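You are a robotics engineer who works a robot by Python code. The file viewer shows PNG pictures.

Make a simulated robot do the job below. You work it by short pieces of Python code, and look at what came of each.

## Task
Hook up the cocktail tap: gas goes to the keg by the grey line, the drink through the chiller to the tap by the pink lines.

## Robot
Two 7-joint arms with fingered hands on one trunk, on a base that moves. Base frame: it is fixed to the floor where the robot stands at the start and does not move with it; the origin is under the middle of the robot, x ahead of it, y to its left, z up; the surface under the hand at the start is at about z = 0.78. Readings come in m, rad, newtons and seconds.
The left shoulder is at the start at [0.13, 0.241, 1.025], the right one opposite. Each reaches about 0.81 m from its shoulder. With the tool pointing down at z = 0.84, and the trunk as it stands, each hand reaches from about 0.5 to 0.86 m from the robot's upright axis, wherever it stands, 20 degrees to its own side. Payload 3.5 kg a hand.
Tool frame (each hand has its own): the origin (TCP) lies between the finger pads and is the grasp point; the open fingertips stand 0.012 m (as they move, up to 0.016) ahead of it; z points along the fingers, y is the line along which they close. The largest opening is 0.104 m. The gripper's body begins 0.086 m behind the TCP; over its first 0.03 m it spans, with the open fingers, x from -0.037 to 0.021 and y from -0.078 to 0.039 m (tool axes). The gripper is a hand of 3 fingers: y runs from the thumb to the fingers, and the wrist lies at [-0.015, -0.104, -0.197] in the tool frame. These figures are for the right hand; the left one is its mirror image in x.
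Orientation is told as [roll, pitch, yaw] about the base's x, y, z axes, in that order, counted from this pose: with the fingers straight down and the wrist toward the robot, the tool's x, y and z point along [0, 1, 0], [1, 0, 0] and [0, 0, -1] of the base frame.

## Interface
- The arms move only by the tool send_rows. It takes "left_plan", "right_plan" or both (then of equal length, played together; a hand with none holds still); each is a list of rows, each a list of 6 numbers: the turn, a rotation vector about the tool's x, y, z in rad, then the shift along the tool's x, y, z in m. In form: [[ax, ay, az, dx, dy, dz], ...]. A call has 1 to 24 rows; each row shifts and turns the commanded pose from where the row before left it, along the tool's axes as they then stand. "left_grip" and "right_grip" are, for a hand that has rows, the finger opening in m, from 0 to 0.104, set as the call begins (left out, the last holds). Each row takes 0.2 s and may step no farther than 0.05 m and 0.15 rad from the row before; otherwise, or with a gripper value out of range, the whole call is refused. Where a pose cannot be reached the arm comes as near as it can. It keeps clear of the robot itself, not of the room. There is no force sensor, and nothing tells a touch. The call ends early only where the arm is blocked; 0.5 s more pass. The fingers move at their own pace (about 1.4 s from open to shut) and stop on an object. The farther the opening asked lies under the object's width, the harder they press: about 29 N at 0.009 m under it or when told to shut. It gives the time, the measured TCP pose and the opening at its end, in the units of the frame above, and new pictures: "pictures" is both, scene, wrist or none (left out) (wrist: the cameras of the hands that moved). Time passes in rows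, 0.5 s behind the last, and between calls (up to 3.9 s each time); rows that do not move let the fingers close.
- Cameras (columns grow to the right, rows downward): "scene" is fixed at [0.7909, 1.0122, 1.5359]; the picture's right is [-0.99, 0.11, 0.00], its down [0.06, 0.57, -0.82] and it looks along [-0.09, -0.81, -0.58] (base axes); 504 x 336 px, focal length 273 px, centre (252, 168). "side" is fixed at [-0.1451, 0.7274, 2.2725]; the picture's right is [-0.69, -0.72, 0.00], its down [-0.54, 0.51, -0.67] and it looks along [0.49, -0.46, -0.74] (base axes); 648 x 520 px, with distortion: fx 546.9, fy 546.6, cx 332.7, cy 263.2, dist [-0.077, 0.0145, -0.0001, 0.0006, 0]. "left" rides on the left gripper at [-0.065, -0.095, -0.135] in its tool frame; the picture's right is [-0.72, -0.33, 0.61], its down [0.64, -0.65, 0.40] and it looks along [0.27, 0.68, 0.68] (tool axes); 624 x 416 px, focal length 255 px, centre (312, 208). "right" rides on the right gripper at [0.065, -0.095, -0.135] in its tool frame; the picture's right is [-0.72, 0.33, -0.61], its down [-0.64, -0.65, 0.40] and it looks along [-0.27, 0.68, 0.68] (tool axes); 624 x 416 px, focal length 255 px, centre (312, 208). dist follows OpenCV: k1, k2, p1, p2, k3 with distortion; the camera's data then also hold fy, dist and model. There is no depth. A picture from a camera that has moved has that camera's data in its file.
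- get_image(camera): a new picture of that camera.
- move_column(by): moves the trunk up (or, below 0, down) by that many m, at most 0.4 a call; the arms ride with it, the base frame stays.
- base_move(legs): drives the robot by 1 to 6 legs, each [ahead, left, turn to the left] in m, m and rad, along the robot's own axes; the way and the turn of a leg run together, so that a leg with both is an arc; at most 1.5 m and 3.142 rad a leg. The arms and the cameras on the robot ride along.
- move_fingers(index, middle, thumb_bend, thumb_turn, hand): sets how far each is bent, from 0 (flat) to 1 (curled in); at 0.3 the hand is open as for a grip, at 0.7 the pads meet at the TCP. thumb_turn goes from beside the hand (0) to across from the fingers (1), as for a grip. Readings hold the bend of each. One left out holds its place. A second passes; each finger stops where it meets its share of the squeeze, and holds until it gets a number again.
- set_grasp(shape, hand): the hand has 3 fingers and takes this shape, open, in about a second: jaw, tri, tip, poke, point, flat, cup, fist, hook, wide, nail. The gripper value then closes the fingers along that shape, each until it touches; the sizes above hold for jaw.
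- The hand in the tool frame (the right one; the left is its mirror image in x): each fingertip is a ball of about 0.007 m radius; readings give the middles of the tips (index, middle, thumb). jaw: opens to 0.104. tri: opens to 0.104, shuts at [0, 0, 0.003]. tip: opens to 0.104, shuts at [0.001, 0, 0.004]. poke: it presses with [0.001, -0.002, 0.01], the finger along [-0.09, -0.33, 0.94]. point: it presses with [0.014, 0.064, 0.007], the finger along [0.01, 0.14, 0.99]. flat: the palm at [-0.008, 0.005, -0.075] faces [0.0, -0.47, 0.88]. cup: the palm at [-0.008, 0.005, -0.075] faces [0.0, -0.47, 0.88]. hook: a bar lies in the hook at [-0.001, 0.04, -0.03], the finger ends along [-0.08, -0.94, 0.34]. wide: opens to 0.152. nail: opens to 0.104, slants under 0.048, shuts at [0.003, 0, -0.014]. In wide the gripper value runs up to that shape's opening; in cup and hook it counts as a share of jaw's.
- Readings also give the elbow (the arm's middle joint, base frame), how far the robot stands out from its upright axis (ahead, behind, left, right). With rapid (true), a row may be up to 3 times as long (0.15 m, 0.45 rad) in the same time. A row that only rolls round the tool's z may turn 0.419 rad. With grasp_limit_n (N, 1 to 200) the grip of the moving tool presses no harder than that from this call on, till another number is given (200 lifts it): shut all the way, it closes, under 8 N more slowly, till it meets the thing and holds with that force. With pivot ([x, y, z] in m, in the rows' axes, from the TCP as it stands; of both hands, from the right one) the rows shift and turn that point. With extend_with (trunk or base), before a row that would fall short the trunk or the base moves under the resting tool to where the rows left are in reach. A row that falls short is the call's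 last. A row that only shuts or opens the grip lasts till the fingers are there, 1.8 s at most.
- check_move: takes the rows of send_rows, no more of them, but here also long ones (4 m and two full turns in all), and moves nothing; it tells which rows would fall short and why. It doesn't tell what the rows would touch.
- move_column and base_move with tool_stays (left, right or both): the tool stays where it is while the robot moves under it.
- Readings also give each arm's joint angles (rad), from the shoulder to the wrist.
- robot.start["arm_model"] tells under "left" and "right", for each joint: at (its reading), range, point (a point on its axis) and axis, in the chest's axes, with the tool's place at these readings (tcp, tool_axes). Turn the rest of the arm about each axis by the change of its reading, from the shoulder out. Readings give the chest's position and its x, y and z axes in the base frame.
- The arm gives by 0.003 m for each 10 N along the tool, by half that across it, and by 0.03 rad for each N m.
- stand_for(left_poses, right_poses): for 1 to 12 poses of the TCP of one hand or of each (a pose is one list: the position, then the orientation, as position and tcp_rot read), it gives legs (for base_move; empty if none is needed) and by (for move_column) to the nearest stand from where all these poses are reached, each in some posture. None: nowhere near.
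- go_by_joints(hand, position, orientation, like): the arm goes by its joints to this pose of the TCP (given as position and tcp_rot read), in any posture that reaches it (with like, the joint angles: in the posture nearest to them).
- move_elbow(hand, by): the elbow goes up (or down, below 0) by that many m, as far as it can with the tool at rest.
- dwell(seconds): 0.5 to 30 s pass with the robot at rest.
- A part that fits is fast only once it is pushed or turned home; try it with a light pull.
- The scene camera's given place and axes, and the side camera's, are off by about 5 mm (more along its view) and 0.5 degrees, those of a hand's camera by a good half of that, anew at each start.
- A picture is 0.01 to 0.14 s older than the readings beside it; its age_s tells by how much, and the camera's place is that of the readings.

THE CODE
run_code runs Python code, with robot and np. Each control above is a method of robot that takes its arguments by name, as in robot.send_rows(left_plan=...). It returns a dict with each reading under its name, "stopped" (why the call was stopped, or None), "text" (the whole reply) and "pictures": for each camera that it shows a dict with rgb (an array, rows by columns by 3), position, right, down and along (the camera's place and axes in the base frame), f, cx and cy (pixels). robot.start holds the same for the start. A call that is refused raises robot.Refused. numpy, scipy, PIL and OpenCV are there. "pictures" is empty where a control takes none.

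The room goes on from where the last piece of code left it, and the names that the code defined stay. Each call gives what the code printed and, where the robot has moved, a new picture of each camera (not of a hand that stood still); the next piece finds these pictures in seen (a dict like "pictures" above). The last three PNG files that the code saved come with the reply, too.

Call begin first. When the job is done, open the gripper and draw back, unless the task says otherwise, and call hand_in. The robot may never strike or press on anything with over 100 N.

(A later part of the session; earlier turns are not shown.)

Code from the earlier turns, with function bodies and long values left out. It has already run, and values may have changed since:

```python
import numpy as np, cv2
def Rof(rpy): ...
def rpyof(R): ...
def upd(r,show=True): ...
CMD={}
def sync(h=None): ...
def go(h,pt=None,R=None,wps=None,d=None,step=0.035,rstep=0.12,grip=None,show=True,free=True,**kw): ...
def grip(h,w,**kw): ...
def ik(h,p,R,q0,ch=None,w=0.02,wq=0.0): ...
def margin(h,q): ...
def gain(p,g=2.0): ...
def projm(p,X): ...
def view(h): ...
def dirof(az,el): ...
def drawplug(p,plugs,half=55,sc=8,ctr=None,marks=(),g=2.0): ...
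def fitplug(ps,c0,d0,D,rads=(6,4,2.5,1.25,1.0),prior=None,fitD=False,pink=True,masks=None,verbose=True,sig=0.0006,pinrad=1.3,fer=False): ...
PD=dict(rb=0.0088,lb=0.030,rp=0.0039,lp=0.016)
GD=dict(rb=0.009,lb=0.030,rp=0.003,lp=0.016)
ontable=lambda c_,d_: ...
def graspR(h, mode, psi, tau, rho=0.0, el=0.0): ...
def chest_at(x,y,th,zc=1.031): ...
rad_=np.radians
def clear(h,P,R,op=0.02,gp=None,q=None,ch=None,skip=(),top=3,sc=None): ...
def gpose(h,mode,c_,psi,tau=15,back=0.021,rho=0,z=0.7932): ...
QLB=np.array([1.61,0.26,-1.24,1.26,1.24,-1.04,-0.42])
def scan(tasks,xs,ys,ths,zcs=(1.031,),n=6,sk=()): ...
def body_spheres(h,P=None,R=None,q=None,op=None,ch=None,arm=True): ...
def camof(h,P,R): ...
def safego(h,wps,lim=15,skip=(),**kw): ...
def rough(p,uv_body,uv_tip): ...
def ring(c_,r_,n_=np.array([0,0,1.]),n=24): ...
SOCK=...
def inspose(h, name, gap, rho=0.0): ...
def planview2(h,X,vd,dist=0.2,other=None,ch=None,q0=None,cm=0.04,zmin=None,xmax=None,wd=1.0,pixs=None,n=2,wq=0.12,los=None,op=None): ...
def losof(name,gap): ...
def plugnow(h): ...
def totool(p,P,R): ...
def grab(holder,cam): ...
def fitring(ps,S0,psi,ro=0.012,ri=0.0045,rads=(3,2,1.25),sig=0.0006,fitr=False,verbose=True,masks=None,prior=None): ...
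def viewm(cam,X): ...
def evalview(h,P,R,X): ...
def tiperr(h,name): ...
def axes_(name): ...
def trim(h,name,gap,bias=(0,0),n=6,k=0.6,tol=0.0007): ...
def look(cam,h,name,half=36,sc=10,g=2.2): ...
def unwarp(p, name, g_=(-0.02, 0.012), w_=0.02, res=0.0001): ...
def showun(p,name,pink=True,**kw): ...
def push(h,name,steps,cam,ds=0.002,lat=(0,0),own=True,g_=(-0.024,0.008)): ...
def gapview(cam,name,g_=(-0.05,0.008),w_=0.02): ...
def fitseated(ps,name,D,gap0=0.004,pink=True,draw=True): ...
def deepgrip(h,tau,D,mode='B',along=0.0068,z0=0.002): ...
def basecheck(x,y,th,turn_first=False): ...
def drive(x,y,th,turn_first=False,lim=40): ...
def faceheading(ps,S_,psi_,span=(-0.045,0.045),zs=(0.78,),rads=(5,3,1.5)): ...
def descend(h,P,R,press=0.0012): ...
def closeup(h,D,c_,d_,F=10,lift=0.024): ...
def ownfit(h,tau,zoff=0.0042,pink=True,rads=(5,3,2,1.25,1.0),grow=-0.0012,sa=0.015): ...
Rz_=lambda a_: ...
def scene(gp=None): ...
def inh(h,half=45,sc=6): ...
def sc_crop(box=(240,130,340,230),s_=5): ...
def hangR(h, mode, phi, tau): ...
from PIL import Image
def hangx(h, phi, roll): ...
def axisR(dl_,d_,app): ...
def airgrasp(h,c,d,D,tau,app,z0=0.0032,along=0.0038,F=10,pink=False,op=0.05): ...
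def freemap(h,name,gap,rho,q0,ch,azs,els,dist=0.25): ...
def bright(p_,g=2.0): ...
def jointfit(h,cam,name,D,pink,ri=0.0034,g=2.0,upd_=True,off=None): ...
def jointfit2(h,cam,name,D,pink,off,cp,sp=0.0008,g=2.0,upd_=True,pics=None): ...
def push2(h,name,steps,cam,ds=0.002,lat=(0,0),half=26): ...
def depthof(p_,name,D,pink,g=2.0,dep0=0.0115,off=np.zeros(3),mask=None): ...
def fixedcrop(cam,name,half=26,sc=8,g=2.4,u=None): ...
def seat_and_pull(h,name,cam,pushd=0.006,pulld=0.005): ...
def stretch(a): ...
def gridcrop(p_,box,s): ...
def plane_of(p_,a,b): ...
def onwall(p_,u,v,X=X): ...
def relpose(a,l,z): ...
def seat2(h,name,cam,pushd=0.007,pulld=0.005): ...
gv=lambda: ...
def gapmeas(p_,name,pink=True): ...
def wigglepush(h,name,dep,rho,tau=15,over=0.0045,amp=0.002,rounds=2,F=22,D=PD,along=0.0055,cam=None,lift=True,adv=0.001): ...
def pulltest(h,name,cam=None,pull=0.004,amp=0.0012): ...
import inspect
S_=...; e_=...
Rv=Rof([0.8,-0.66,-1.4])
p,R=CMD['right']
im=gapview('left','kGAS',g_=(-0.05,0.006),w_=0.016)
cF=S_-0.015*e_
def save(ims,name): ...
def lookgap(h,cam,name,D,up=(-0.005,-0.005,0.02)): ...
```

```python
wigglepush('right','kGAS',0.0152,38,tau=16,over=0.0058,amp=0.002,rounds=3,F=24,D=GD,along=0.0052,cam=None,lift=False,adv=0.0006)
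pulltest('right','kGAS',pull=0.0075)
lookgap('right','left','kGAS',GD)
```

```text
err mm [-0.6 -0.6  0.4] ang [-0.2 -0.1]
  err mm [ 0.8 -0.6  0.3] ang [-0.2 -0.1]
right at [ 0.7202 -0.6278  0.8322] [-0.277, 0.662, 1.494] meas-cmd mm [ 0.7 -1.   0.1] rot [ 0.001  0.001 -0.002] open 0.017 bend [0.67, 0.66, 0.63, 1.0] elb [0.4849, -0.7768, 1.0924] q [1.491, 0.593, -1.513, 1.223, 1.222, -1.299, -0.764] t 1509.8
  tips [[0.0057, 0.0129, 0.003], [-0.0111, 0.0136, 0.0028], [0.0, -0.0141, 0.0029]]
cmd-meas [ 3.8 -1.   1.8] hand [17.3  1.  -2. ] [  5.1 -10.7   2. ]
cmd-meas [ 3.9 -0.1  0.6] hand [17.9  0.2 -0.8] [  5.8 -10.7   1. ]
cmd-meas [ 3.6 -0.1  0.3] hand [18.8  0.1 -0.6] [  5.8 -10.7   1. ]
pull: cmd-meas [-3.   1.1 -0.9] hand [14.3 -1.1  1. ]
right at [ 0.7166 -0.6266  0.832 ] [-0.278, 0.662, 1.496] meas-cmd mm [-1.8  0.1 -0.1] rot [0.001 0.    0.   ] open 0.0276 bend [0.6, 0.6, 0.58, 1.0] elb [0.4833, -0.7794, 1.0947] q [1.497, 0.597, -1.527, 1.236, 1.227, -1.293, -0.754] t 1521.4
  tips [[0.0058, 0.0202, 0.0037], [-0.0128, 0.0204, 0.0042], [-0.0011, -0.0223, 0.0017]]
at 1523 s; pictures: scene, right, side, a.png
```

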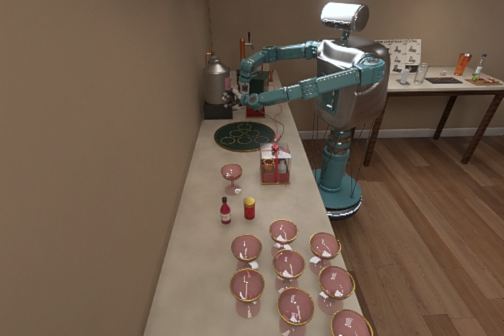

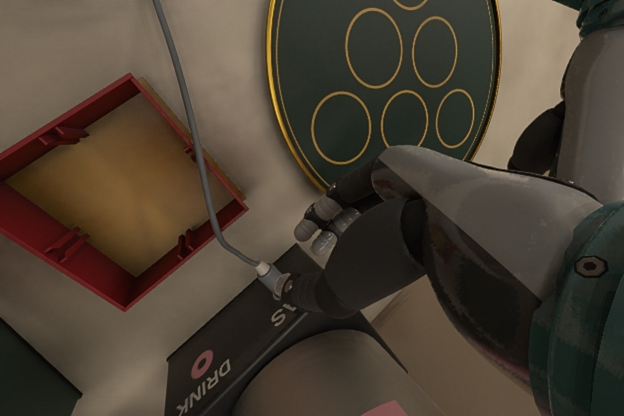

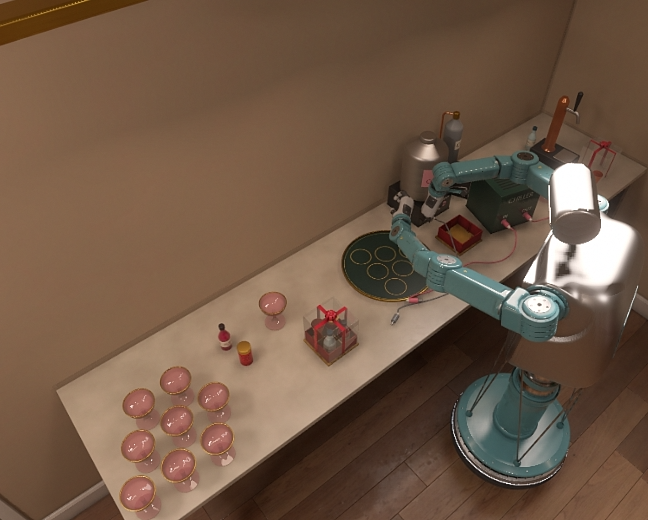

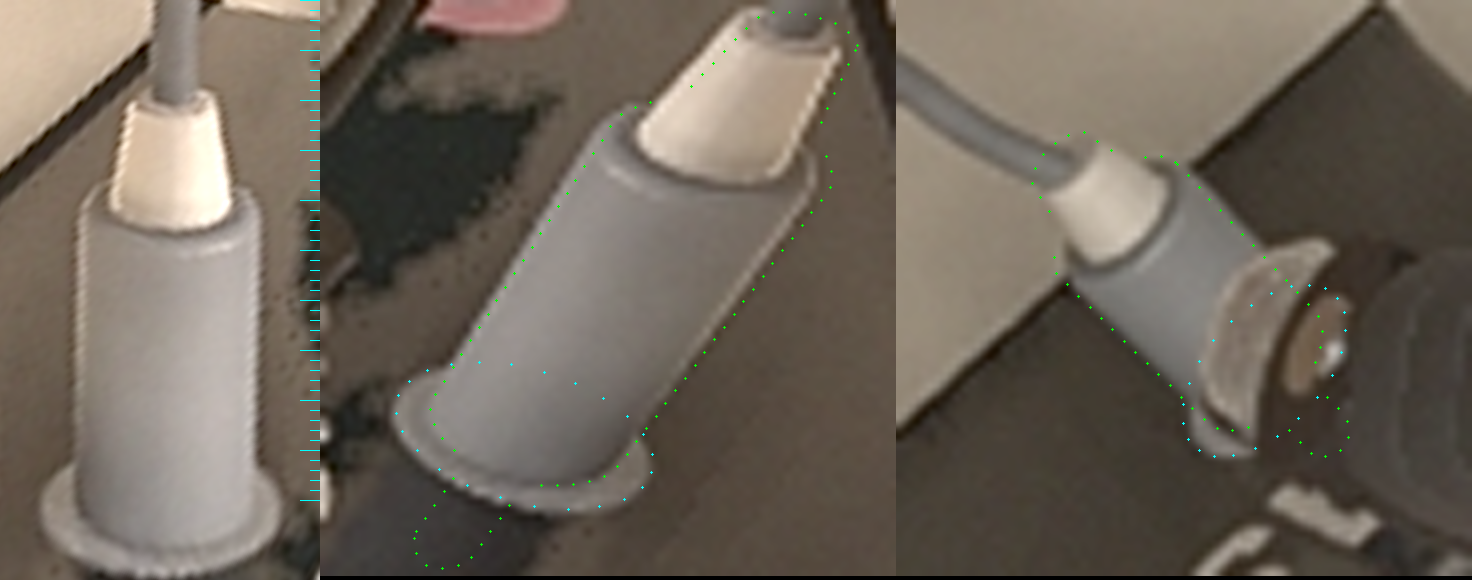

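```python
sync()
safego('left',[(np.array([0.68,-0.33,1.02]),Rv),(np.array([0.58,-0.20,1.04]),Rof([0.3,-0.2,-0.8]))],lim=30)
p,R=CMD['right']
safego('right',[(p+[-0.04,0.02,0.06],R),(np.array([0.57,-0.60,1.08]),Rof([0.0,0.2,1.1]))],lim=20)
```

```text
seg 0 ikerr 0.0003 margin 0.38 q [ 1.57  0.66 -1.61  1.63  1.05  0.06 -0.23] [(110.8, 'tray', 'camera'), (111.9, 'keg', 'index'), (140.5, 'table', 'camera')] other 42
 seg 1 ikerr 0.0002 margin 0.57 q [ 1.81  0.96 -1.49  1.95  1.36 -0.84  0.  ] [(176.9, 'gift', 'forearm'), (205.8, 'tray', 'thumb')] other 167
left at [ 0.5778 -0.1986  1.0362] [0.3, -0.202, -0.802] meas-cmd mm [-2.2  1.4 -3.8] rot [-0.001 -0.001 -0.002] open 0.0275 bend [0.59, 0.59, 0.59, 1.0] elb [0.23, 0.0403, 1.1672] q [1.77, 0.962, -1.449, 1.953, 1.351, -0.848, -0.007] t 1527.0
 seg 0 ikerr 0.0000 margin 0.41 q [ 1.69  0.62 -1.45  1.61  1.32 -1.6  -0.47] [(54.7, 'kegstand', 'middle'), (56.0, 'redbox', 'index')] other 256
 seg 1 ikerr 0.0000 margin 0.41 q [ 1.8   1.   -1.17  1.9   1.73 -1.54  0.07] [(116.5, 'redbox', 'index'), (117.1, 'chiller', 'elbow'), (130.3, 'keg', 'thumb')] other 258
right at [ 0.5725 -0.6003  1.0814] [-0.002, 0.203, 1.096] meas-cmd mm [ 2.5 -0.3  1.4] rot [-0.004 -0.    -0.004] open 0.026 bend [0.6, 0.6, 0.6, 1.0] elb [0.4326, -0.885, 1.1756] q [1.775, 0.988, -1.145, 1.897, 1.714, -1.552, 0.07] t 1529.5
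at 1529 s; pictures: scene, right, left, side
```

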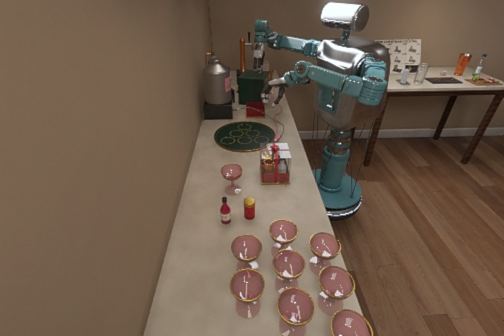

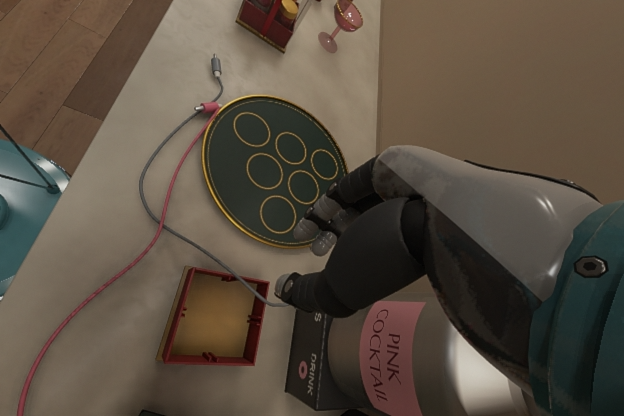

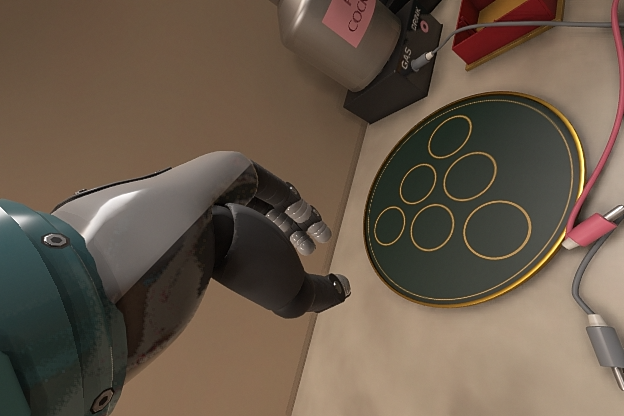

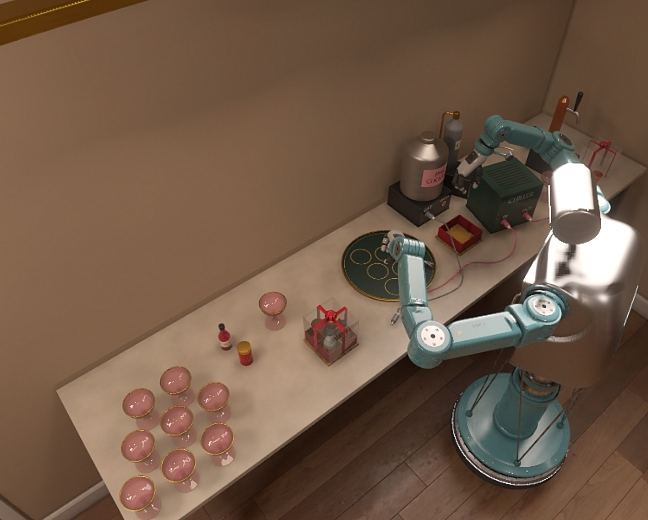

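```python
def ortho(p_,x0,x1,y0,y1,z=0.783,res=0.0007,g=1.6):
    xs=np.arange(x1,x0,-res);ys=np.arange(y1,y0,-res);Y,X=np.meshgrid(ys,xs)
    U=projm(p_,np.c_[X.ravel(),Y.ravel(),np.full(X.size,z)]).reshape(*X.shape,2).astype(np.float32)
    im=cv2.remap(p_['rgb'],U[...,0],U[...,1],cv2.INTER_CUBIC);im=np.clip(im*g,0,255).astype(np.uint8)
    for x in np.arange(np.ceil(x0*20)/20,x1,0.05):
        r_=int((x1-x)/res);im[r_,::4]=(0,255,255);cv2.putText(im,'%.2f'%x,(2,r_-2),0,0.4,(0,255,255),1)
    for y in np.arange(np.ceil(y0*20)/20,y1,0.05):
        c_=int((y1-y)/res);im[::4,min(c_,im.shape[1]-1)]=(0,255,255);cv2.putText(im,'%.2f'%y,(c_+2,12),0,0.4,(0,255,255),1)
    return im
pr=view('right');pl=view('left')
Image.fromarray(np.vstack([ortho(pr,0.33,0.78,-0.92,-0.10),ortho(pl,0.42,0.68,-0.92,-0.10)])).save('a.png')
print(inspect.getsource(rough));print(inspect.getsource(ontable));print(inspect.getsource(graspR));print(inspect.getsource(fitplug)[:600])
```

```text
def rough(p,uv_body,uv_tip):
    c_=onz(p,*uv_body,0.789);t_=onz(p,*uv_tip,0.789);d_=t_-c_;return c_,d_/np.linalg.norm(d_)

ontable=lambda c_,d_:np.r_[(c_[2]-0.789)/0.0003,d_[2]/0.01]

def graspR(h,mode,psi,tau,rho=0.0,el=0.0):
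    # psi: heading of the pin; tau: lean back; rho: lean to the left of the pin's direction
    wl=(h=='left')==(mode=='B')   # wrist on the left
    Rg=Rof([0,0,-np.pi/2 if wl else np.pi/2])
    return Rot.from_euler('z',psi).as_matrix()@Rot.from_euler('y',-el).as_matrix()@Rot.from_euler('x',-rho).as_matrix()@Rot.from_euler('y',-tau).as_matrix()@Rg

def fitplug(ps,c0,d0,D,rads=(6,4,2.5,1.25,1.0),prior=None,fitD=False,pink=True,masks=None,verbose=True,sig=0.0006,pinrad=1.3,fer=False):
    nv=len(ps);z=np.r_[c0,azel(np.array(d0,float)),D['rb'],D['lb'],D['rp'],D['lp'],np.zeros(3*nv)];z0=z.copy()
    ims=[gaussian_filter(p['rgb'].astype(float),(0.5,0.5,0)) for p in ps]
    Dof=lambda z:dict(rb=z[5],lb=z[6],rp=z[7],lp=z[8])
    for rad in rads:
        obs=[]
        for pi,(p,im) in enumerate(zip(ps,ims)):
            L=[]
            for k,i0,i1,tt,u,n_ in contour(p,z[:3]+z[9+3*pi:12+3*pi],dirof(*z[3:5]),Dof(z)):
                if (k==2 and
at 1529 s; pictures: a.png
```

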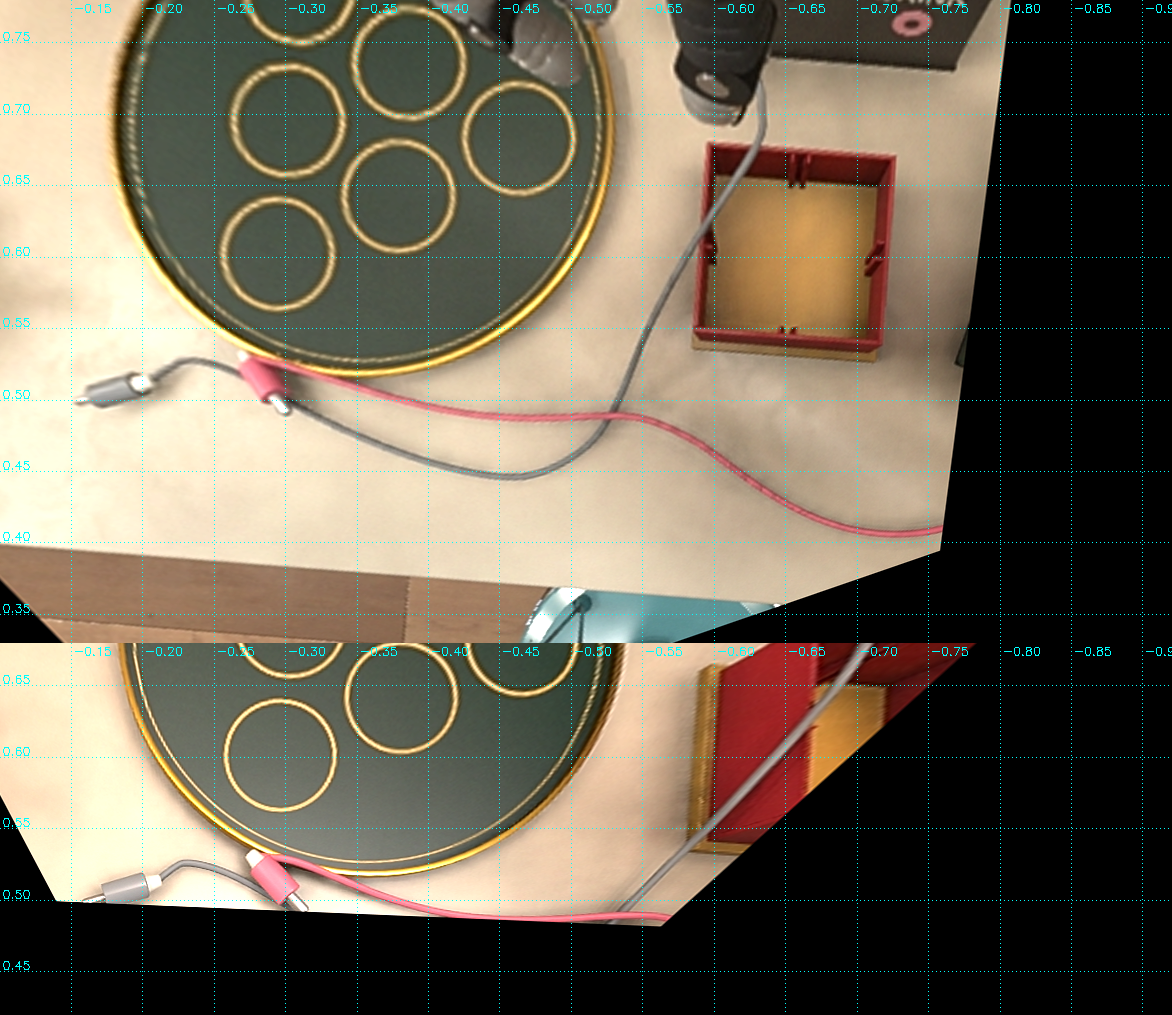

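```python
_scene1=scene
def segd(X,a,b,r):
    a=np.array(a,float);b=np.array(b,float);t=np.clip((X-a)@(b-a)/((b-a)@(b-a)),0,1);return np.linalg.norm(X-a-t[:,None]*(b-a),axis=1)-r
PLUGGED=['kGAS','IN','OUT','TAP']
def scene(gp=None):
    sc=_scene1(gp)
    for nm in PLUGGED:
        S_,psi_=SOCK[nm];sc['plug'+nm]=(lambda X,a=S_,b=S_-0.045*dirof(psi_,0):segd(X,a,b,0.009))
    return sc
for h in('left','right'):
  for tau in(6,12):
    for rho in((0,15,30,45) if h=='left' else (30,45)):
        deepgrip(h,tau,PD,'B',along=0.004,z0=0.0038);P,R=inspose(h,'DRINK',-0.010,rho)
        print(h,tau,rho,np.round(P,3),np.round(rpyof(R),2),clear(h,P,R,0.014,top=5))
```

```text
left 6 0 [ 0.708 -0.724  0.834] [ 0.1  -0.   -1.65] [(0.4, 'keg', 'flange'), (7.4, 'kegstand', 'middle'), (42.1, 'table', 'index'), (47.2, 'redbox', 'index'), (54.0, 'plugkGAS', 'thumb')]
left 6 15 [ 0.709 -0.723  0.834] [ 0.1  -0.26 -1.65] [(7.4, 'kegstand', 'middle'), (9.4, 'keg', 'palm'), (39.5, 'table', 'thumb'), (42.5, 'plugkGAS', 'thumb'), (46.7, 'redbox', 'index')]
left 6 30 [ 0.709 -0.722  0.833] [ 0.1  -0.52 -1.65] [(7.4, 'kegstand', 'middle'), (12.4, 'keg', 'palm'), (27.1, 'plugkGAS', 'thumb'), (36.1, 'table', 'thumb'), (44.2, 'redbox', 'thumb')]
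left 6 45 [ 0.709 -0.721  0.833] [ 0.1  -0.79 -1.65] [(-0.9, 'kegstand', 'flange'), (11.9, 'plugkGAS', 'thumb'), (14.9, 'keg', 'palm'), (33.1, 'table', 'thumb'), (33.8, 'redbox', 'camera')]
left 12 0 [ 0.708 -0.724  0.834] [ 0.21  0.   -1.65] [(8.3, 'kegstand', 'middle'), (15.4, 'keg', 'flange'), (41.5, 'table', 'index'), (46.2, 'redbox', 'thumb'), (53.9, 'plugkGAS', 'thumb')]
left 12 15 [ 0.708 -0.723  0.833] [ 0.21 -0.26 -1.65] [(8.3, 'kegstand', 'middle'), (21.9, 'keg', 'palm'), (39.5, 'table', 'thumb'), (42.1, 'plugkGAS', 'thumb'), (43.6, 'redbox', 'thumb')]
left 12 30 [ 0.708 -0.722  0.833] [ 0.21 -0.52 -1.65] [(8.3, 'kegstand', 'middle'), (23.5, 'keg', 'palm'), (27.0, 'plugkGAS', 'thumb'), (36.1, 'table', 'thumb'), (38.8, 'redbox', 'thumb')]
left 12 45 [ 0.708 -0.721  0.833] [ 0.21 -0.79 -1.65] [(8.2, 'kegstand', 'middle'), (11.9, 'plugkGAS', 'thumb'), (25.0, 'keg', 'palm'), (25.3, 'redbox', 'camera'), (33.1, 'table', 'thumb')]
right 6 30 [ 0.709 -0.722  0.833] [-0.1   0.52  1.5 ] [(-2.6, 'keg', 'wrist'), (7.3, 'kegstand', 'middle'), (25.5, 'plugkGAS', 'middle'), (35.2, 'table', 'index'), (36.1, 'redbox', 'index')]
right 6 45 [ 0.709 -0.721  0.833] [-0.1   0.79  1.5 ] [(-6.1, 'keg', 'wrist'), (7.3, 'kegstand', 'middle'), (14.0, 'plugkGAS', 'middle'), (31.6, 'table', 'middle'), (32.9, 'redbox', 'index')]
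right 12 30 [ 0.708 -0.722  0.833] [-0.21  0.52  1.5 ] [(8.2, 'kegstand', 'middle'), (17.6, 'keg', 'flange'), (25.4, 'plugkGAS', 'middle'), (31.7, 'redbox', 'index'), (34.7, 'table', 'index')]
right 12 45 [ 0.708 -0.721  0.833] [-0.21  0.79  1.5 ] [(8.2, 'kegstand', 'middle'), (13.9, 'plugkGAS', 'middle'), (14.5, 'keg', 'wrist'), (26.8, 'redbox', 'index'), (32.0, 'table', 'index')]
at 1529 s; pictures: none, as the robot has not moved
```

```python
deepgrip('left',8,PD,'B',along=0.004,z0=0.0038);Pi,Ri=inspose('left','DRINK',-0.010,25)
print('insert');out=scan([('left',Pi,Ri,QLB)],(0.0,0.06),(-0.9,-0.8,-0.7,-0.6),(-0.3,-0.15,0.0),zcs=(1.16,),n=8)
Pp,Rp=gpose('left','B',(0.50,-0.45,0.789),rad_(85),tau=8,back=0.019,z=0.7925)
Rc=Rof([0,0,0])
print('pick');out=scan([('left',Pp,Rp,QLB),('left',np.array([0.492,-0.42,0.785]),Rc,QLB),('left',np.array([0.49,-0.62,0.80]),Rc,QLB)],(-0.12,-0.05,0.02),(-0.85,-0.75,-0.65),(-0.15,0.0,0.15),zcs=(1.16,),n=6)
print('both');out=scan([('left',Pp,Rp,QLB),('left',Pi,Ri,QLB)],(0.0,0.06),(-0.9,-0.8,-0.7),(-0.3,-0.15,0.0),zcs=(1.16,),n=6)
```

```text
insert
(0.89, (0.06, -0.7, -0.3, 1.16), [[1.0, 0.49, -0.62, 0.98, 1.79, -1.12, -1.45]])
(0.69, (0.06, -0.8, -0.3, 1.16), [[0.9, 0.61, -0.41, 0.98, 1.78, -1.31, -1.55]])
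(0.64, (0.06, -0.6, -0.3, 1.16), [[1.09, 0.24, -0.62, 0.79, 1.63, -1.05, -1.43]])
(0.61, (0.06, -0.8, -0.15, 1.16), [[1.13, 0.36, -0.53, 0.65, 1.73, -1.36, -1.68]])
(0.56, (0.06, -0.7, -0.15, 1.16), [[1.17, 0.18, -0.6, 0.59, 1.68, -1.21, -1.62]])
(0.52, (0.06, -0.9, -0.3, 1.16), [[0.92, 0.74, -0.37, 0.79, 1.88, -1.48, -1.74]])
(0.29, (0.06, -0.9, -0.15, 1.16), [[1.24, 0.44, -0.43, 0.32, 1.68, -1.56, -1.93]])
pick
(0.92, (-0.12, -0.85, 0.0, 1.16), [[1.0, 0.88, -0.95, 1.34, 0.8, -0.89, 0.33], [0.94, 0.92, -0.85, 1.24, 0.99, -0.82, 0.24], [1.11, 0.71, -1.16, 1.55, 0.62, -1.08, 0.88]])
(0.86, (-0.12, -0.85, 0.15, 1.16), [[1.13, 0.61, -1.0, 1.13, 0.79, -0.9, 0.2], [1.1, 0.64, -0.91, 1.02, 0.96, -0.86, 0.1], [1.19, 0.45, -1.2, 1.34, 0.63, -1.06, 0.77]])
(0.82, (-0.12, -0.75, 0.0, 1.16), [[1.07, 0.76, -1.09, 1.47, 0.63, -1.03, 0.62], [0.99, 0.84, -0.99, 1.44, 0.75, -0.93, 0.61], [1.19, 0.48, -1.28, 1.49, 0.54, -1.19, 1.06]])
(0.8, (-0.12, -0.85, -0.15, 1.16), [[0.8, 1.14, -0.85, 1.5, 0.83, -0.83, 0.46], [0.72, 1.19, -0.78, 1.39, 1.06, -0.71, 0.36], [1.0, 0.95, -1.1, 1.72, 0.62, -1.07, 0.99]])
(0.8, (-0.05, -0.85, 0.15, 1.16), [[1.01, 0.84, -1.03, 1.53, 0.73, -0.95, 0.42], [0.96, 0.9, -0.96, 1.44, 0.91, -0.85, 0.36], [1.12, 0.63, -1.25, 1.71, 0.56, -1.16, 0.96]])
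(0.79, (-0.12, -0.75, -0.15, 1.16), [[0.95, 1.02, -1.03, 1.64, 0.63, -1.01, 0.74], [0.82, 1.09, -0.9, 1.6, 0.76, -0.87, 0.73], [1.14, 0.72, -1.25, 1.68, 0.53, -1.22, 1.17]])
both
(0.44, (0.06, -0.9, -0.3, 1.16), [[0.76, 1.93, -1.57, 2.08, -0.1, -0.38, 1.76], [0.92, 0.74, -0.37, 0.79, 1.88, -1.48, -1.74]])
(0.29, (0.06, -0.9, -0.15, 1.16), [[0.48, 1.77, -1.12, 2.05, 0.27, -0.45, 1.36], [1.24, 0.44, -0.43, 0.32, 1.68, -1.56, -1.93]])
(0.25, (0.06, -0.8, -0.15, 1.16), [[0.29, 1.58, -0.82, 2.26, 0.3, -0.86, 1.31], [1.13, 0.36, -0.53, 0.65, 1.73, -1.36, -1.68]])
(0.2, (0.06, -0.8, -0.3, 1.16), [[0.49, 1.81, -1.25, 2.32, 0.04, -0.76, 1.7], [0.9, 0.61, -0.41, 0.98, 1.78, -1.31, -1.55]])
(0.16, (0.06, -0.7, -0.15, 1.16), [[0.59, 1.24, -1.02, 2.35, 0.28, -1.29, 1.24], [1.17, 0.18, -0.6, 0.59, 1.68, -1.21, -1.62]])
(0.07, (0.06, -0.7, -0.3, 1.16), [[0.23, 1.47, -0.81, 2.44, 0.19, -1.2, 1.48], [1.0, 0.49, -0.62, 0.98, 1.79, -1.12, -1.45]])
at 1529 s; pictures: none, as the robot has not moved
```

```python
STI=(0.07,-0.73,-0.3)
chI=chest_at(*STI,1.16)
S_,psi_=SOCK['DRINK'];e_=dirof(psi_,0)
Pi,Ri=inspose('left','DRINK',0.004,25)
qI,er,_=ik('left',Pi,Ri,QLB,chI);print(np.round(qI,2),margin('left',qI).min(),clear('left',Pi,Ri,0.014,q=qI,ch=chI,top=5))
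O_=body_spheres('left',Pi,Ri,qI,0.014,chI)
los=[S_-0.001*e_,S_-0.008*e_,S_-0.016*e_,S_+[0,0.008,0.008]-0.001*e_]
VS=[]
for az,el in((60,-40),(45,-35),(70,-50),(30,-45)):
    VS+=planview2('right',S_-0.008*e_,dirof(rad_(az),rad_(el)),dist=0.22,other=O_,ch=chI,q0=np.array([1.2,0.6,-1.0,1.3,1.7,-0.7,-0.3]),los=los,n=2,cm=0.03)
```

```text
[ 0.9   0.63 -0.65  1.17  1.86 -1.08 -1.41] 0.9313685295373464 [(21.8, 'kegstand', 'middle'), (29.3, 'keg', 'palm'), (30.5, 'redbox', 'thumb'), (32.1, 'plugkGAS', 'thumb'), (37.2, 'table', 'thumb')]
view right P [ 0.78  -0.836  0.96 ] rpy [-0.59 -0.29  1.07] q [ 1.53 -0.03 -1.34  0.82  1.29 -0.51 -0.69] pix [109. 120.] dist 0.255 az/el [ 53. -43.] cost 2.17 occ [1 1 1 1] [(28.3, 'chiller', 'camera'), (29.5, 'bottle', 'middle')] other 112
view right P [ 0.756 -0.82   0.974] rpy [-1.03  0.2   1.44] q [ 1.59  0.03 -1.5   1.11  1.   -0.59 -0.92] pix [228.  86.] dist 0.273 az/el [ 52. -40.] cost 2.28 occ [1 1 1 1] [(28.5, 'chiller', 'camera'), (29.5, 'keg', 'middle')] other 69
view right P [ 0.759 -0.821  0.984] rpy [-0.8  -0.25  1.2 ] q [ 1.47  0.06 -1.29  1.12  0.89 -0.54 -0.51] pix [111. 122.] dist 0.264 az/el [ 46. -42.] cost 2.24 occ [1 1 1 1] [(27.3, 'chiller', 'camera'), (29.4, 'keg', 'middle')] other 99
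view right P [ 0.71  -0.752  0.968] rpy [-0.83 -0.06  1.66] q [ 1.5   0.01 -1.34  1.1   1.48 -0.64 -1.28] pix [167. 217.] dist 0.267 az/el [ 43. -41.] cost 2.26 occ [1 1 1 1] [(28.5, 'chiller', 'camera'), (29.2, 'keg', 'middle')] other 26
view right P [ 0.777 -0.832  0.97 ] rpy [-0.67 -0.27  1.09] q [ 1.6   0.01 -1.5   0.92  1.18 -0.43 -0.47] pix [100. 113.] dist 0.255 az/el [ 50. -44.] cost 2.41 occ [1 1 1 1] [(29.4, 'chiller', 'camera'), (30.2, 'keg', 'middle')] other 111
view right P [ 0.767 -0.836  0.961] rpy [-0.86  0.15  1.32] q [ 1.49 -0.08 -1.22  0.89  0.98 -0.78 -1.02] pix [226.  81.] dist 0.271 az/el [ 54. -43.] cost 2.50 occ [1 1 1 1] [(28.6, 'chiller', 'thumb'), (28.9, 'keg', 'middle')] other 82
view right P [ 0.707 -0.753  0.967] rpy [-0.79 -0.1   1.41] q [ 1.47  0.01 -1.34  1.23  0.99 -0.67 -0.66] pix [168. 219.] dist 0.267 az/el [ 31. -41.] cost 2.21 occ [1 1 1 1] [(28.9, 'keg', 'middle'), (29.4, 'chiller', 'camera')] other 27
view right P [ 0.707 -0.753  0.988] rpy [-0.46 -0.6   1.14] q [ 1.34  0.1  -1.21  1.28  1.08 -0.42 -0.38] pix [119. 320.] dist 0.272 az/el [ 29. -42.] cost 2.23 occ [1 1 1 1] [(28.6, 'keg', 'middle'), (28.8, 'chiller', 'camera')] other 57
at 1529 s; pictures: none, as the robot has not moved
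```

```python
for rho in(15,25,32):
    freemap('left','DRINK',0.004,rho,qI,chI,azs=(-75,-60,-45,-30,-15,0,15,30,45,60,75,85),els=(-10,-20,-30,-40,-50,-60,-70))
```

```text
rho 15 gap 0.004         -75  -60  -45  -30  -15    0   15   30   45   60   75   85
el  -10               ...  ...  xxx  xxx  ...  ...  xxx  xxx  xxx  xxx  ..x  ...
el  -20               ...  ..x  xxx  xx.  ...  ...  x..  xxx  xxx  xxx  ..x  ...
el  -30               ...  ..x  xxx  ...  ...  ...  ...  xxx  xxx  xxx  ..x  ...
el  -40               xxx  xxx  xxx  ...  ...  ...  xx.  xxx  xxx  xxx  ..x  ...
el  -50               xxx  xxx  xxx  xx.  x..  xx.  xxx  xxx  xxx  ..x  ..x  ...
el  -60               .xx  xxx  xxx  xxx  xxx  xxx  xxx  xxx  xxx  ..x  ...  ...
el  -70               ...  .xx  xxx  xxx  xxx  xxx  xxx  xxx  ..x  ..x  ...  ...
rho 25 gap 0.004         -75  -60  -45  -30  -15    0   15   30   45   60   75   85
el  -10               ...  ..x  xxx  xxx  ...  ...  xxx  xxx  xxx  xxx  ..x  ...
el  -20               ...  ..x  xxx  ...  ...  ...  xxx  xxx  xxx  xxx  ..x  ...
el  -30               xxx  .xx  xxx  ...  ...  ...  xxx  xxx  xxx  xxx  ..x  ...
el  -40               xxx  xxx  xxx  ...  ...  ...  xxx  xxx  xxx  xxx  ..x  ...
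el  -50               xxx  xxx  xxx  xxx  xx.  xxx  xxx  xxx  xxx  ..x  ..x  ...
el  -60               ..x  xxx  xxx  xxx  xxx  xxx  xxx  xxx  xxx  ..x  ...  ...
el  -70               ...  ..x  xxx  xxx  xxx  xxx  xxx  .xx  ..x  ...  ...  ...
rho 32 gap 0.004         -75  -60  -45  -30  -15    0   15   30   45   60   75   85
el  -10               ...  ..x  xxx  ...  ...  ...  xxx  xxx  xxx  xxx  ..x  ...
el  -20               ...  xxx  xx.  ...  ...  ...  xxx  xxx  xxx  xxx  ..x  ...
el  -30               xxx  xxx  xxx  ...  ...  ...  xxx  xxx  xxx  xxx  ..x  ...
el  -40               xxx  xxx  xx.  ...  ...  x..  xxx  xxx  xxx  xxx  ..x  ...
el  -50               xxx  xxx  xxx  xxx  xxx  xxx  xxx  xxx  .xx  ..x  ..x  ...
el  -60               ..x  xxx  xxx  xxx  xxx  xxx  xx.  xxx  ..x  ..x  ...  ...
el  -70               ...  ..x  .xx  xxx  xxx  xxx  xxx  ..x  ..x  ...  ...  ...
at 1529 s; pictures: none, as the robot has not moved
```

```python
los=losof('DRINK',0.004)[:2];VS=[]
for az,el in((75,-45),(70,-58),(80,-35)):
    VS+=planview2('right',S_-0.006*e_,dirof(psi_+rad_(az),rad_(el)),dist=0.27,other=O_,ch=chI,q0=np.array([1.5,0.0,-1.3,0.9,1.3,-0.6,-0.6]),los=los,n=3,cm=0.03,wd=3)
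```

```text
view right P [ 0.779 -0.826  0.999] rpy [-0.97  0.25  1.74] q [ 1.61 -0.11 -1.25  0.67  1.62 -0.8  -1.9 ] pix [231.  89.] dist 0.310 az/el [ 69. -44.] cost 2.20 occ [1 1] [(28.4, 'bottle', 'thumb'), (29.0, 'keg', 'middle')] other 100
view right P [ 0.762 -0.938  0.948] rpy [-0.04 -0.17  0.53] q [ 1.6   0.   -1.24  0.55  1.47 -0.83 -0.42] pix [ 85. 116.] dist 0.329 az/el [ 64. -44.] cost 2.57 occ [1 1] [(28.3, 'gauge', 'thumb'), (28.7, 'bottle', 'middle')] other 189
view right P [ 0.737 -0.9    0.95 ] rpy [ 0.42 -0.19  0.41] q [ 1.56 -0.05 -1.1   0.36  1.81 -0.95 -0.49] pix [157. 227.] dist 0.346 az/el [ 65. -45.] cost 2.74 occ [1 1] [(26.4, 'gauge', 'middle'), (29.5, 'bottle', 'middle')] other 151
view right P [ 0.789 -0.825  1.015] rpy [-1.14  1.07  1.67] q [ 1.71 -0.29 -1.5   0.67  0.98 -0.94 -1.77] pix [382.  85.] dist 0.323 az/el [ 63. -56.] cost 0.45 occ [0 0] [(26.3, 'bottle', 'thumb'), (28.8, 'keg', 'middle')] other 90
view right P [ 0.735 -0.889  0.964] rpy [0.35 0.04 0.15] q [ 1.66 -0.09 -1.25  0.46  1.52 -1.01  0.12] pix [142. 229.] dist 0.339 az/el [ 63. -57.] cost 0.60 occ [0 0] [(26.6, 'chiller', 'thumb'), (27.9, 'bottle', 'middle')] other 150
view right P [ 0.769 -0.815  1.006] rpy [ 0.19 -0.45  0.61] q [ 1.62 -0.18 -1.14  0.37  1.9  -0.75 -0.72] pix [113. 323.] dist 0.317 az/el [ 55. -56.] cost 0.70 occ [0 0] [(28.3, 'bottle', 'middle'), (30.1, 'keg', 'index')] other 126
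view right P [ 0.772 -0.822  0.996] rpy [-1.18  0.21  1.91] q [ 1.45 -0.04 -1.03  0.74  1.75 -0.81 -2.39] pix [229.  87.] dist 0.302 az/el [ 75. -36.] cost 0.18 occ [0 0] [(28.0, 'chiller', 'camera'), (33.4, 'bottle', 'thumb')] other 94
view right P [ 0.756 -0.964  0.913] rpy [ 0.92 -0.01 -0.19] q [ 1.42  0.15 -1.23  0.49  2.11 -0.67 -0.  ] pix [ 89. 335.] dist 0.366 az/el [ 75. -36.] cost 0.83 occ [0 0] [(25.3, 'gauge', 'thumb'), (27.7, 'gasstand', 'middle')] other 202
view right P [ 0.778 -0.947  0.944] rpy [-0.16 -0.39  0.75] q [ 1.5   0.04 -1.07  0.51  1.72 -0.72 -0.99] pix [ 79. 101.] dist 0.333 az/el [ 67. -35.] cost 2.97 occ [1 1] [(27.2, 'gauge', 'thumb'), (29.4, 'bottle', 'middle')] other 199
at 1529 s; pictures: none, as the robot has not moved
```

```python
VS=[]
for az,el in((72,-58),(80,-50)):
    VS+=planview2('right',S_-0.006*e_,dirof(psi_+rad_(az),rad_(el)),dist=0.32,other=O_,ch=chI,q0=np.array([1.6,0.0,-1.25,0.7,1.5,-0.9,-0.1]),los=losof('DRINK',0.004),n=4,cm=0.045,wd=4,op=0.01,pixs=[(173,220),(120,320),(110,120),(230,90),(200,330)])
```

```text
view right P [ 0.623 -0.747  1.052] rpy [-1.37  1.27  2.97] q [ 1.79  0.21 -1.6   1.3   2.27 -0.89  2.63] pix [230.  81.] dist 0.355 az/el [ 68. -58.] cost 0.29 occ [0 0 0] [(43.4, 'chiller', 'index'), (119.2, 'keg', 'thumb')] other 112
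view right P [ 0.72  -0.946  0.978] rpy [0.04 0.17 0.14] q [ 1.78 -0.14 -1.43  0.35  1.47 -1.18  0.06] pix [ 86. 127.] dist 0.356 az/el [ 64. -57.] cost 1.01 occ [0 0 1] [(43.8, 'chiller', 'thumb'), (58.9, 'bottle', 'index')] other 200
view right P [ 0.726 -0.905  0.993] rpy [0.39 0.1  0.14] q [ 1.71 -0.07 -1.21  0.43  1.55 -1.12  0.12] pix [152. 229.] dist 0.378 az/el [ 66. -58.] cost 1.06 occ [0 0 1] [(41.7, 'chiller', 'thumb'), (44.1, 'bottle', 'index')] other 175
view right P [ 0.728 -0.877  1.008] rpy [ 0.76  0.07 -0.02] q [ 1.6   0.13 -1.23  0.8   1.68 -0.89  0.49] pix [208. 306.] dist 0.389 az/el [ 66. -57.] cost 1.22 occ [0 0 1] [(41.0, 'bottle', 'index'), (44.5, 'chiller', 'thumb')] other 163
view right P [ 0.76  -0.931  0.971] rpy [ 0.69  0.03 -0.15] q [ 1.56  0.09 -1.19  0.6   1.61 -0.82  0.39] pix [111. 327.] dist 0.372 az/el [ 75. -50.] cost 0.90 occ [0 0 1] [(42.2, 'gauge', 'middle'), (44.4, 'bottle', 'index')] other 192
view right P [ 0.743 -0.905  0.975] rpy [ 0.93  0.15 -0.12] q [ 1.54  0.12 -1.24  0.61  1.9  -0.83  0.4 ] pix [198. 323.] dist 0.381 az/el [ 75. -49.] cost 0.99 occ [0 0 1] [(43.5, 'bottle', 'index'), (43.6, 'gauge', 'middle')] other 169
view right P [ 0.726 -0.938  0.968] rpy [0.58 0.15 0.04] q [ 1.65 -0.01 -1.18  0.34  1.69 -1.09  0.1 ] pix [142. 241.] dist 0.386 az/el [ 73. -50.] cost 1.34 occ [0 0 1] [(42.2, 'chiller', 'thumb'), (44.2, 'gauge', 'middle')] other 192
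view right P [ 0.719 -0.973  0.946] rpy [0.21 0.17 0.1 ] q [ 1.69 -0.07 -1.26  0.3   1.46 -1.14 -0.  ] pix [ 70. 131.] dist 0.361 az/el [ 70. -49.] cost 2.69 occ [1 1 1] [(43.3, 'chiller', 'thumb'), (45.0, 'gauge', 'index')] other 215
at 1529 s; pictures: none, as the robot has not moved
```

```python
if drive(-0.12,-0.80,0.0):
    sync()
    Rc=Rof([0,0,0.1])
    if safego('left',[(np.array([0.47,-0.44,0.95]),Rc),(np.array([0.492,-0.425,0.85]),Rc)],lim=25,grip=0.022):
        pl=view('left');Image.fromarray(ortho(pl,0.40,0.60,-0.62,-0.22,res=0.0004,g=1.4)).save('a.png')
```

```text
base path [(105, 'chiller'), (164, 'keg'), (181, 'gift')]
t 1532.9 stopped None base [-0.1203, -0.8019, -0.002] trunk [-0.255, 0.499]
  left [0.4378, -0.6421, 1.0371] [0.3, -0.202, -1.022] open 0.0275 elb [0.1529, -0.329, 1.1672] q [1.768, 0.962, -1.45, 1.953, 1.349, -0.846, -0.007]
  right [0.3431, -1.0334, 1.0801] [-0.002, 0.204, 0.876] open 0.026 elb [0.1503, -1.2783, 1.1765] q [1.775, 0.988, -1.145, 1.895, 1.714, -1.555, 0.07]
 seg 0 ikerr 0.0001 margin 0.55 q [ 1.65  1.11 -1.48  1.71  1.09 -1.1   0.8 ] [(149.4, 'chiller', 'index'), (149.7, 'tray', 'middle'), (159.0, 'table', 'index')] other 324
 seg 1 ikerr 0.0000 margin 0.83 q [ 1.47  1.02 -1.54  1.5   0.98 -0.85  0.8 ] [(46.5, 'tray', 'middle'), (59.0, 'table', 'index')] other 371
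left at [ 0.4919 -0.4259  0.8504] [0.001, -0.002, 0.1] meas-cmd mm [-0.1 -0.9  0.4] rot [ 0.001 -0.002  0.   ] open 0.0223 bend [0.62, 0.61, 0.61, 1.0] elb [0.1331, -0.3202, 1.1086] q [1.466, 1.019, -1.545, 1.499, 0.977, -0.85, 0.806] t 1536.4
at 1536 s; pictures: scene, right, left, side, a.png
```

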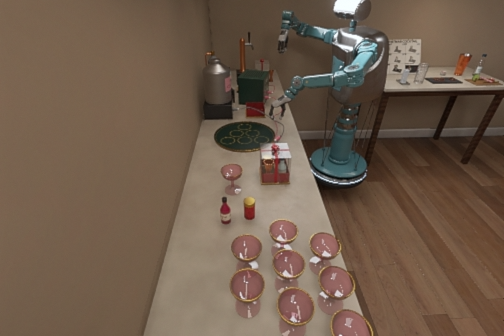

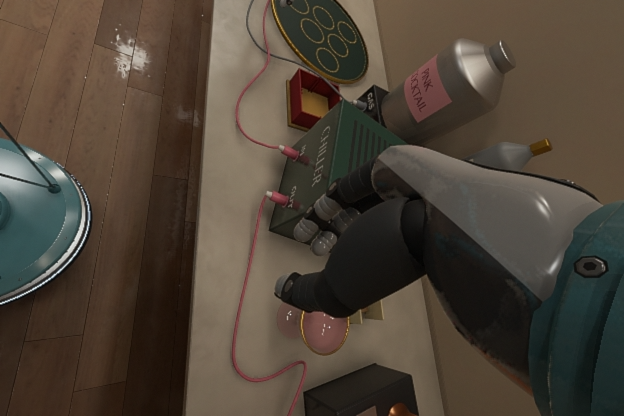

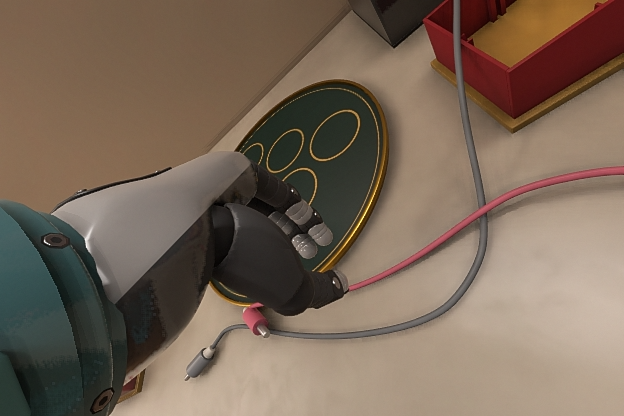

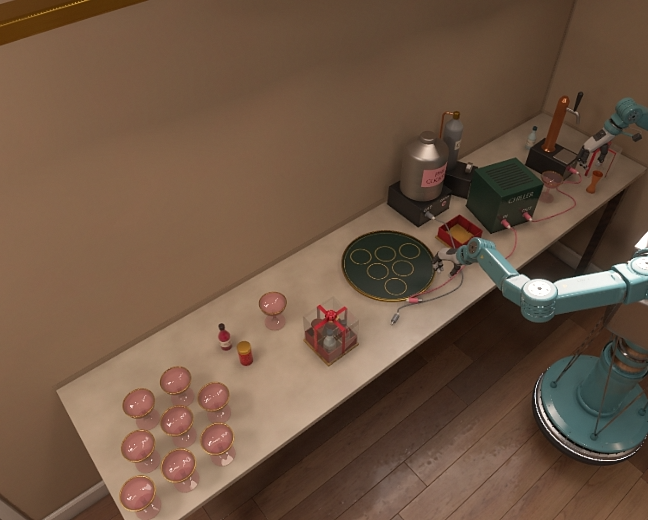

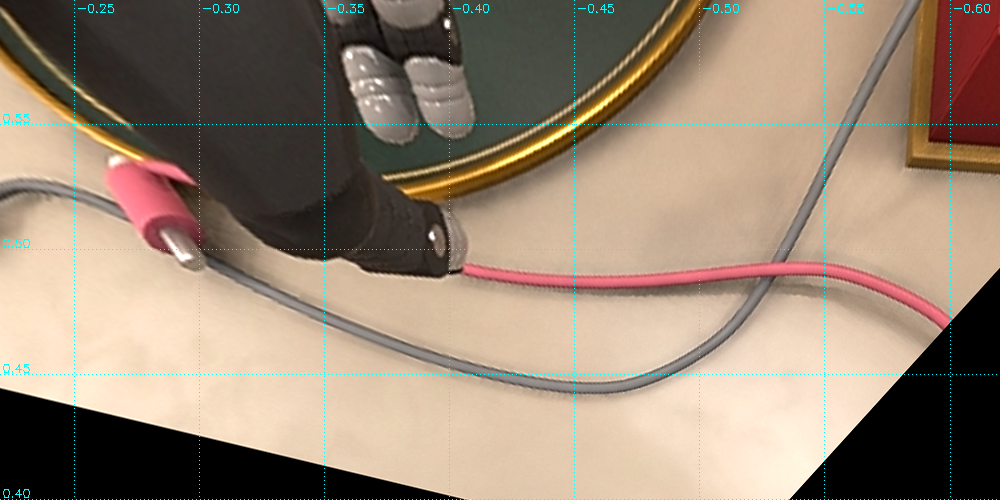

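```python
Rc=Rof([0,0,-0.1]);P=np.array([0.489,-0.43,0.7912])
print(clear('left',P,Rc,0.018,top=3))
grip('left',0.018)
descend('left',P,Rc)
p3=view('left')
grip('left',0.0,grasp_limit_n=6);upd(robot.dwell(seconds=0.5),False);p4=view('left')
go('left',d=[0,0,0.02],step=0.007);p5=view('left')
save([cv2.resize(gain(p_['rgb'][190:330,260:400],1.6),None,fx=4,fy=4,interpolation=cv2.INTER_CUBIC) for p_ in(p3,p4,p5)],'a.png')
```

```text
[(0.2, 'table', 'index'), (4.8, 'tray', 'middle'), (134.7, 'redbox', 'index')]
left at [ 0.492  -0.4258  0.8506] [0.001, -0.004, 0.1] meas-cmd mm [ 0.  -0.5  0.5] rot [ 0.001 -0.003  0.   ] open 0.0173 bend [0.65, 0.64, 0.64, 1.0] elb [0.1331, -0.3202, 1.1086] q [1.466, 1.019, -1.545, 1.499, 0.977, -0.852, 0.806] t 1537.3
  tips [[-0.0058, 0.0138, 0.0025], [0.0111, 0.0149, 0.0029], [-0.0001, -0.0126, 0.0017]]
  at [0.9 0.  1.4] cmd z 0.7917
  at [ 0.1 -0.7  0.4] cmd z 0.7902
  at [ 0.4 -0.3  1.6] cmd z 0.7887
left at [ 0.4909 -0.4315  0.7924] [0.001, -0.009, -0.097] meas-cmd mm [ 3.2 -0.4  3.7] rot [ 0.    -0.009  0.003] open 0.0047 bend [0.68, 0.69, 0.68, 1.0] elb [0.137, -0.3253, 1.088] q [1.384, 0.977, -1.607, 1.368, 1.094, -0.609, 0.543] t 1543.2
  tips [[-0.0063, 0.0097, 0.0041], [0.0105, 0.0089, 0.0048], [-0.0002, -0.0107, 0.003]]
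left at [ 0.4894 -0.4312  0.8081] [0.003, -0.001, -0.097] meas-cmd mm [ 1.7 -0.1 -0.6] rot [ 0.003 -0.001  0.003] open 0.0 bend [0.71, 0.71, 0.7, 1.0] elb [0.1342, -0.3225, 1.0939] q [1.412, 0.997, -1.595, 1.403, 1.11, -0.656, 0.531] t 1545.1
Traceback (most recent call last):
  File "code317", line 8, in <module>
    save([cv2.resize(gain(p_['rgb'][190:330,260:400],1.6),None,fx=4,fy=4,interpolation=cv2.INTER_CUBIC) for p_ in(p3,p4,p5)],'a.png')
                     ~~~~^^^^^^^^^^^^^^^^^^^^^^^^^^^^^^^^
  File "code22", line 10, in gain
    return np.clip((p['rgb']/255.)**0.7*255*g/1.6,0,255).astype(np.uint8)
                    ~^^^^^^^
IndexError: only integers, slices (`:`), ellipsis (`...`), numpy.newaxis (`None`) and integer or boolean arrays are valid indices
at 1545 s; pictures: scene, left, side
```

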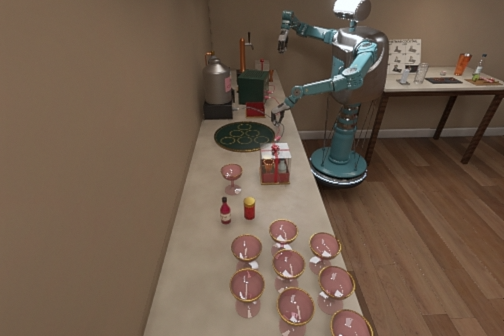

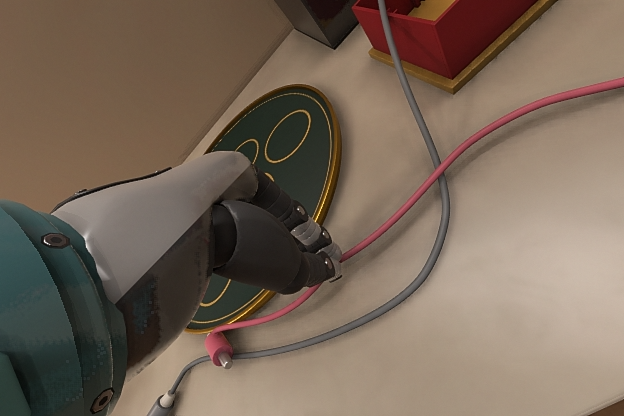

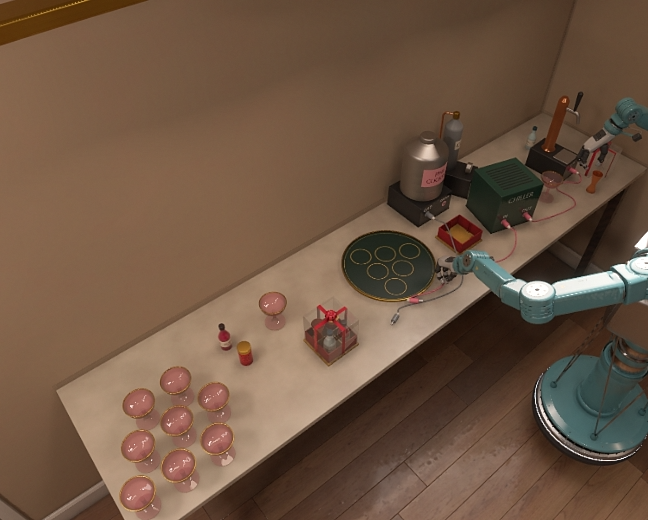

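```python
def cz(p_,box=(190,330,260,400),sc=4,g=1.6): return cv2.resize(gain(p_,g)[box[0]:box[1],box[2]:box[3]],None,fx=sc,fy=sc,interpolation=cv2.INTER_CUBIC)
save([cz(p_) for p_ in(p3,p4,p5)],'a.png')
```

```text
at 1545 s; pictures: a.png
```

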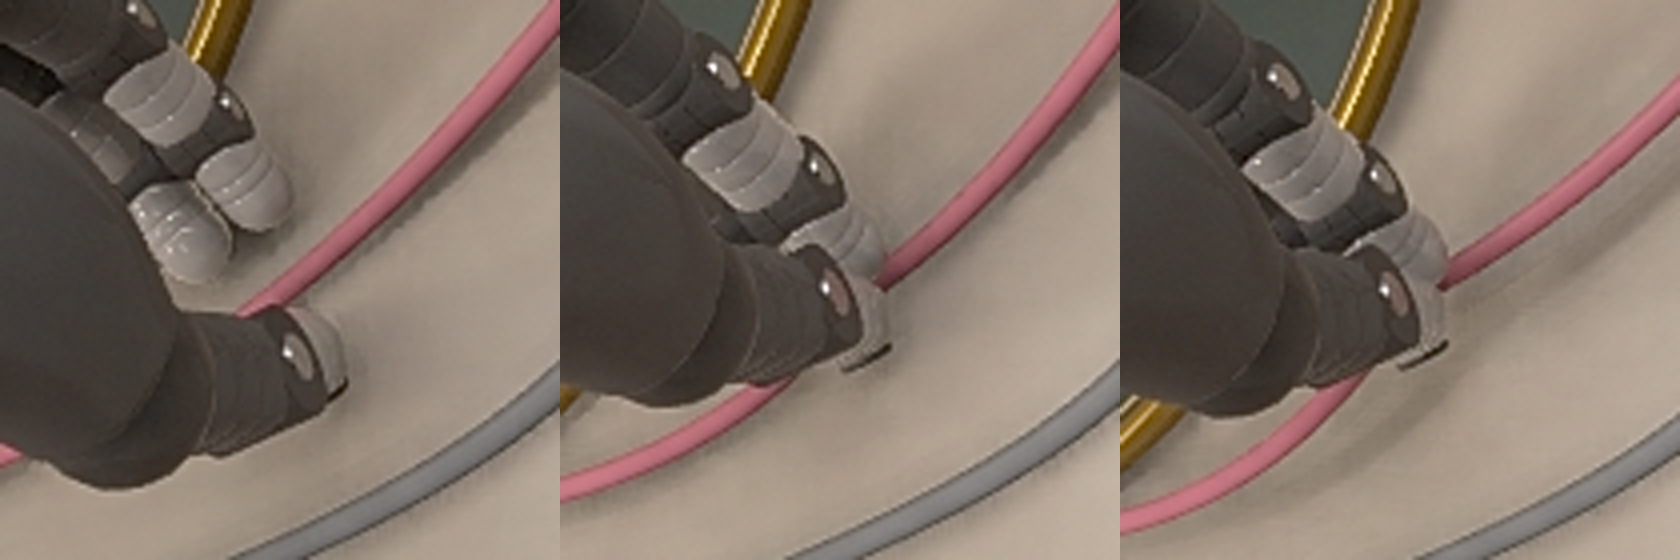

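```python
go('left',d=[-0.003,-0.07,0.012],step=0.012);p6=view('left')
Image.fromarray(ortho(p6,0.40,0.60,-0.62,-0.15,res=0.0004,g=1.4)).save('a.png')
```

```text
left at [ 0.486  -0.5002  0.8214] [0.003, -0.001, -0.097] meas-cmd mm [0.8 0.9 0.9] rot [ 0.002 -0.001  0.002] open 0.0 bend [0.71, 0.71, 0.7, 1.0] elb [0.1519, -0.3376, 1.0879] q [1.41, 0.922, -1.559, 1.545, 0.92, -0.801, 0.78] t 1546.8
at 1547 s; pictures: scene, left, side, a.png
```

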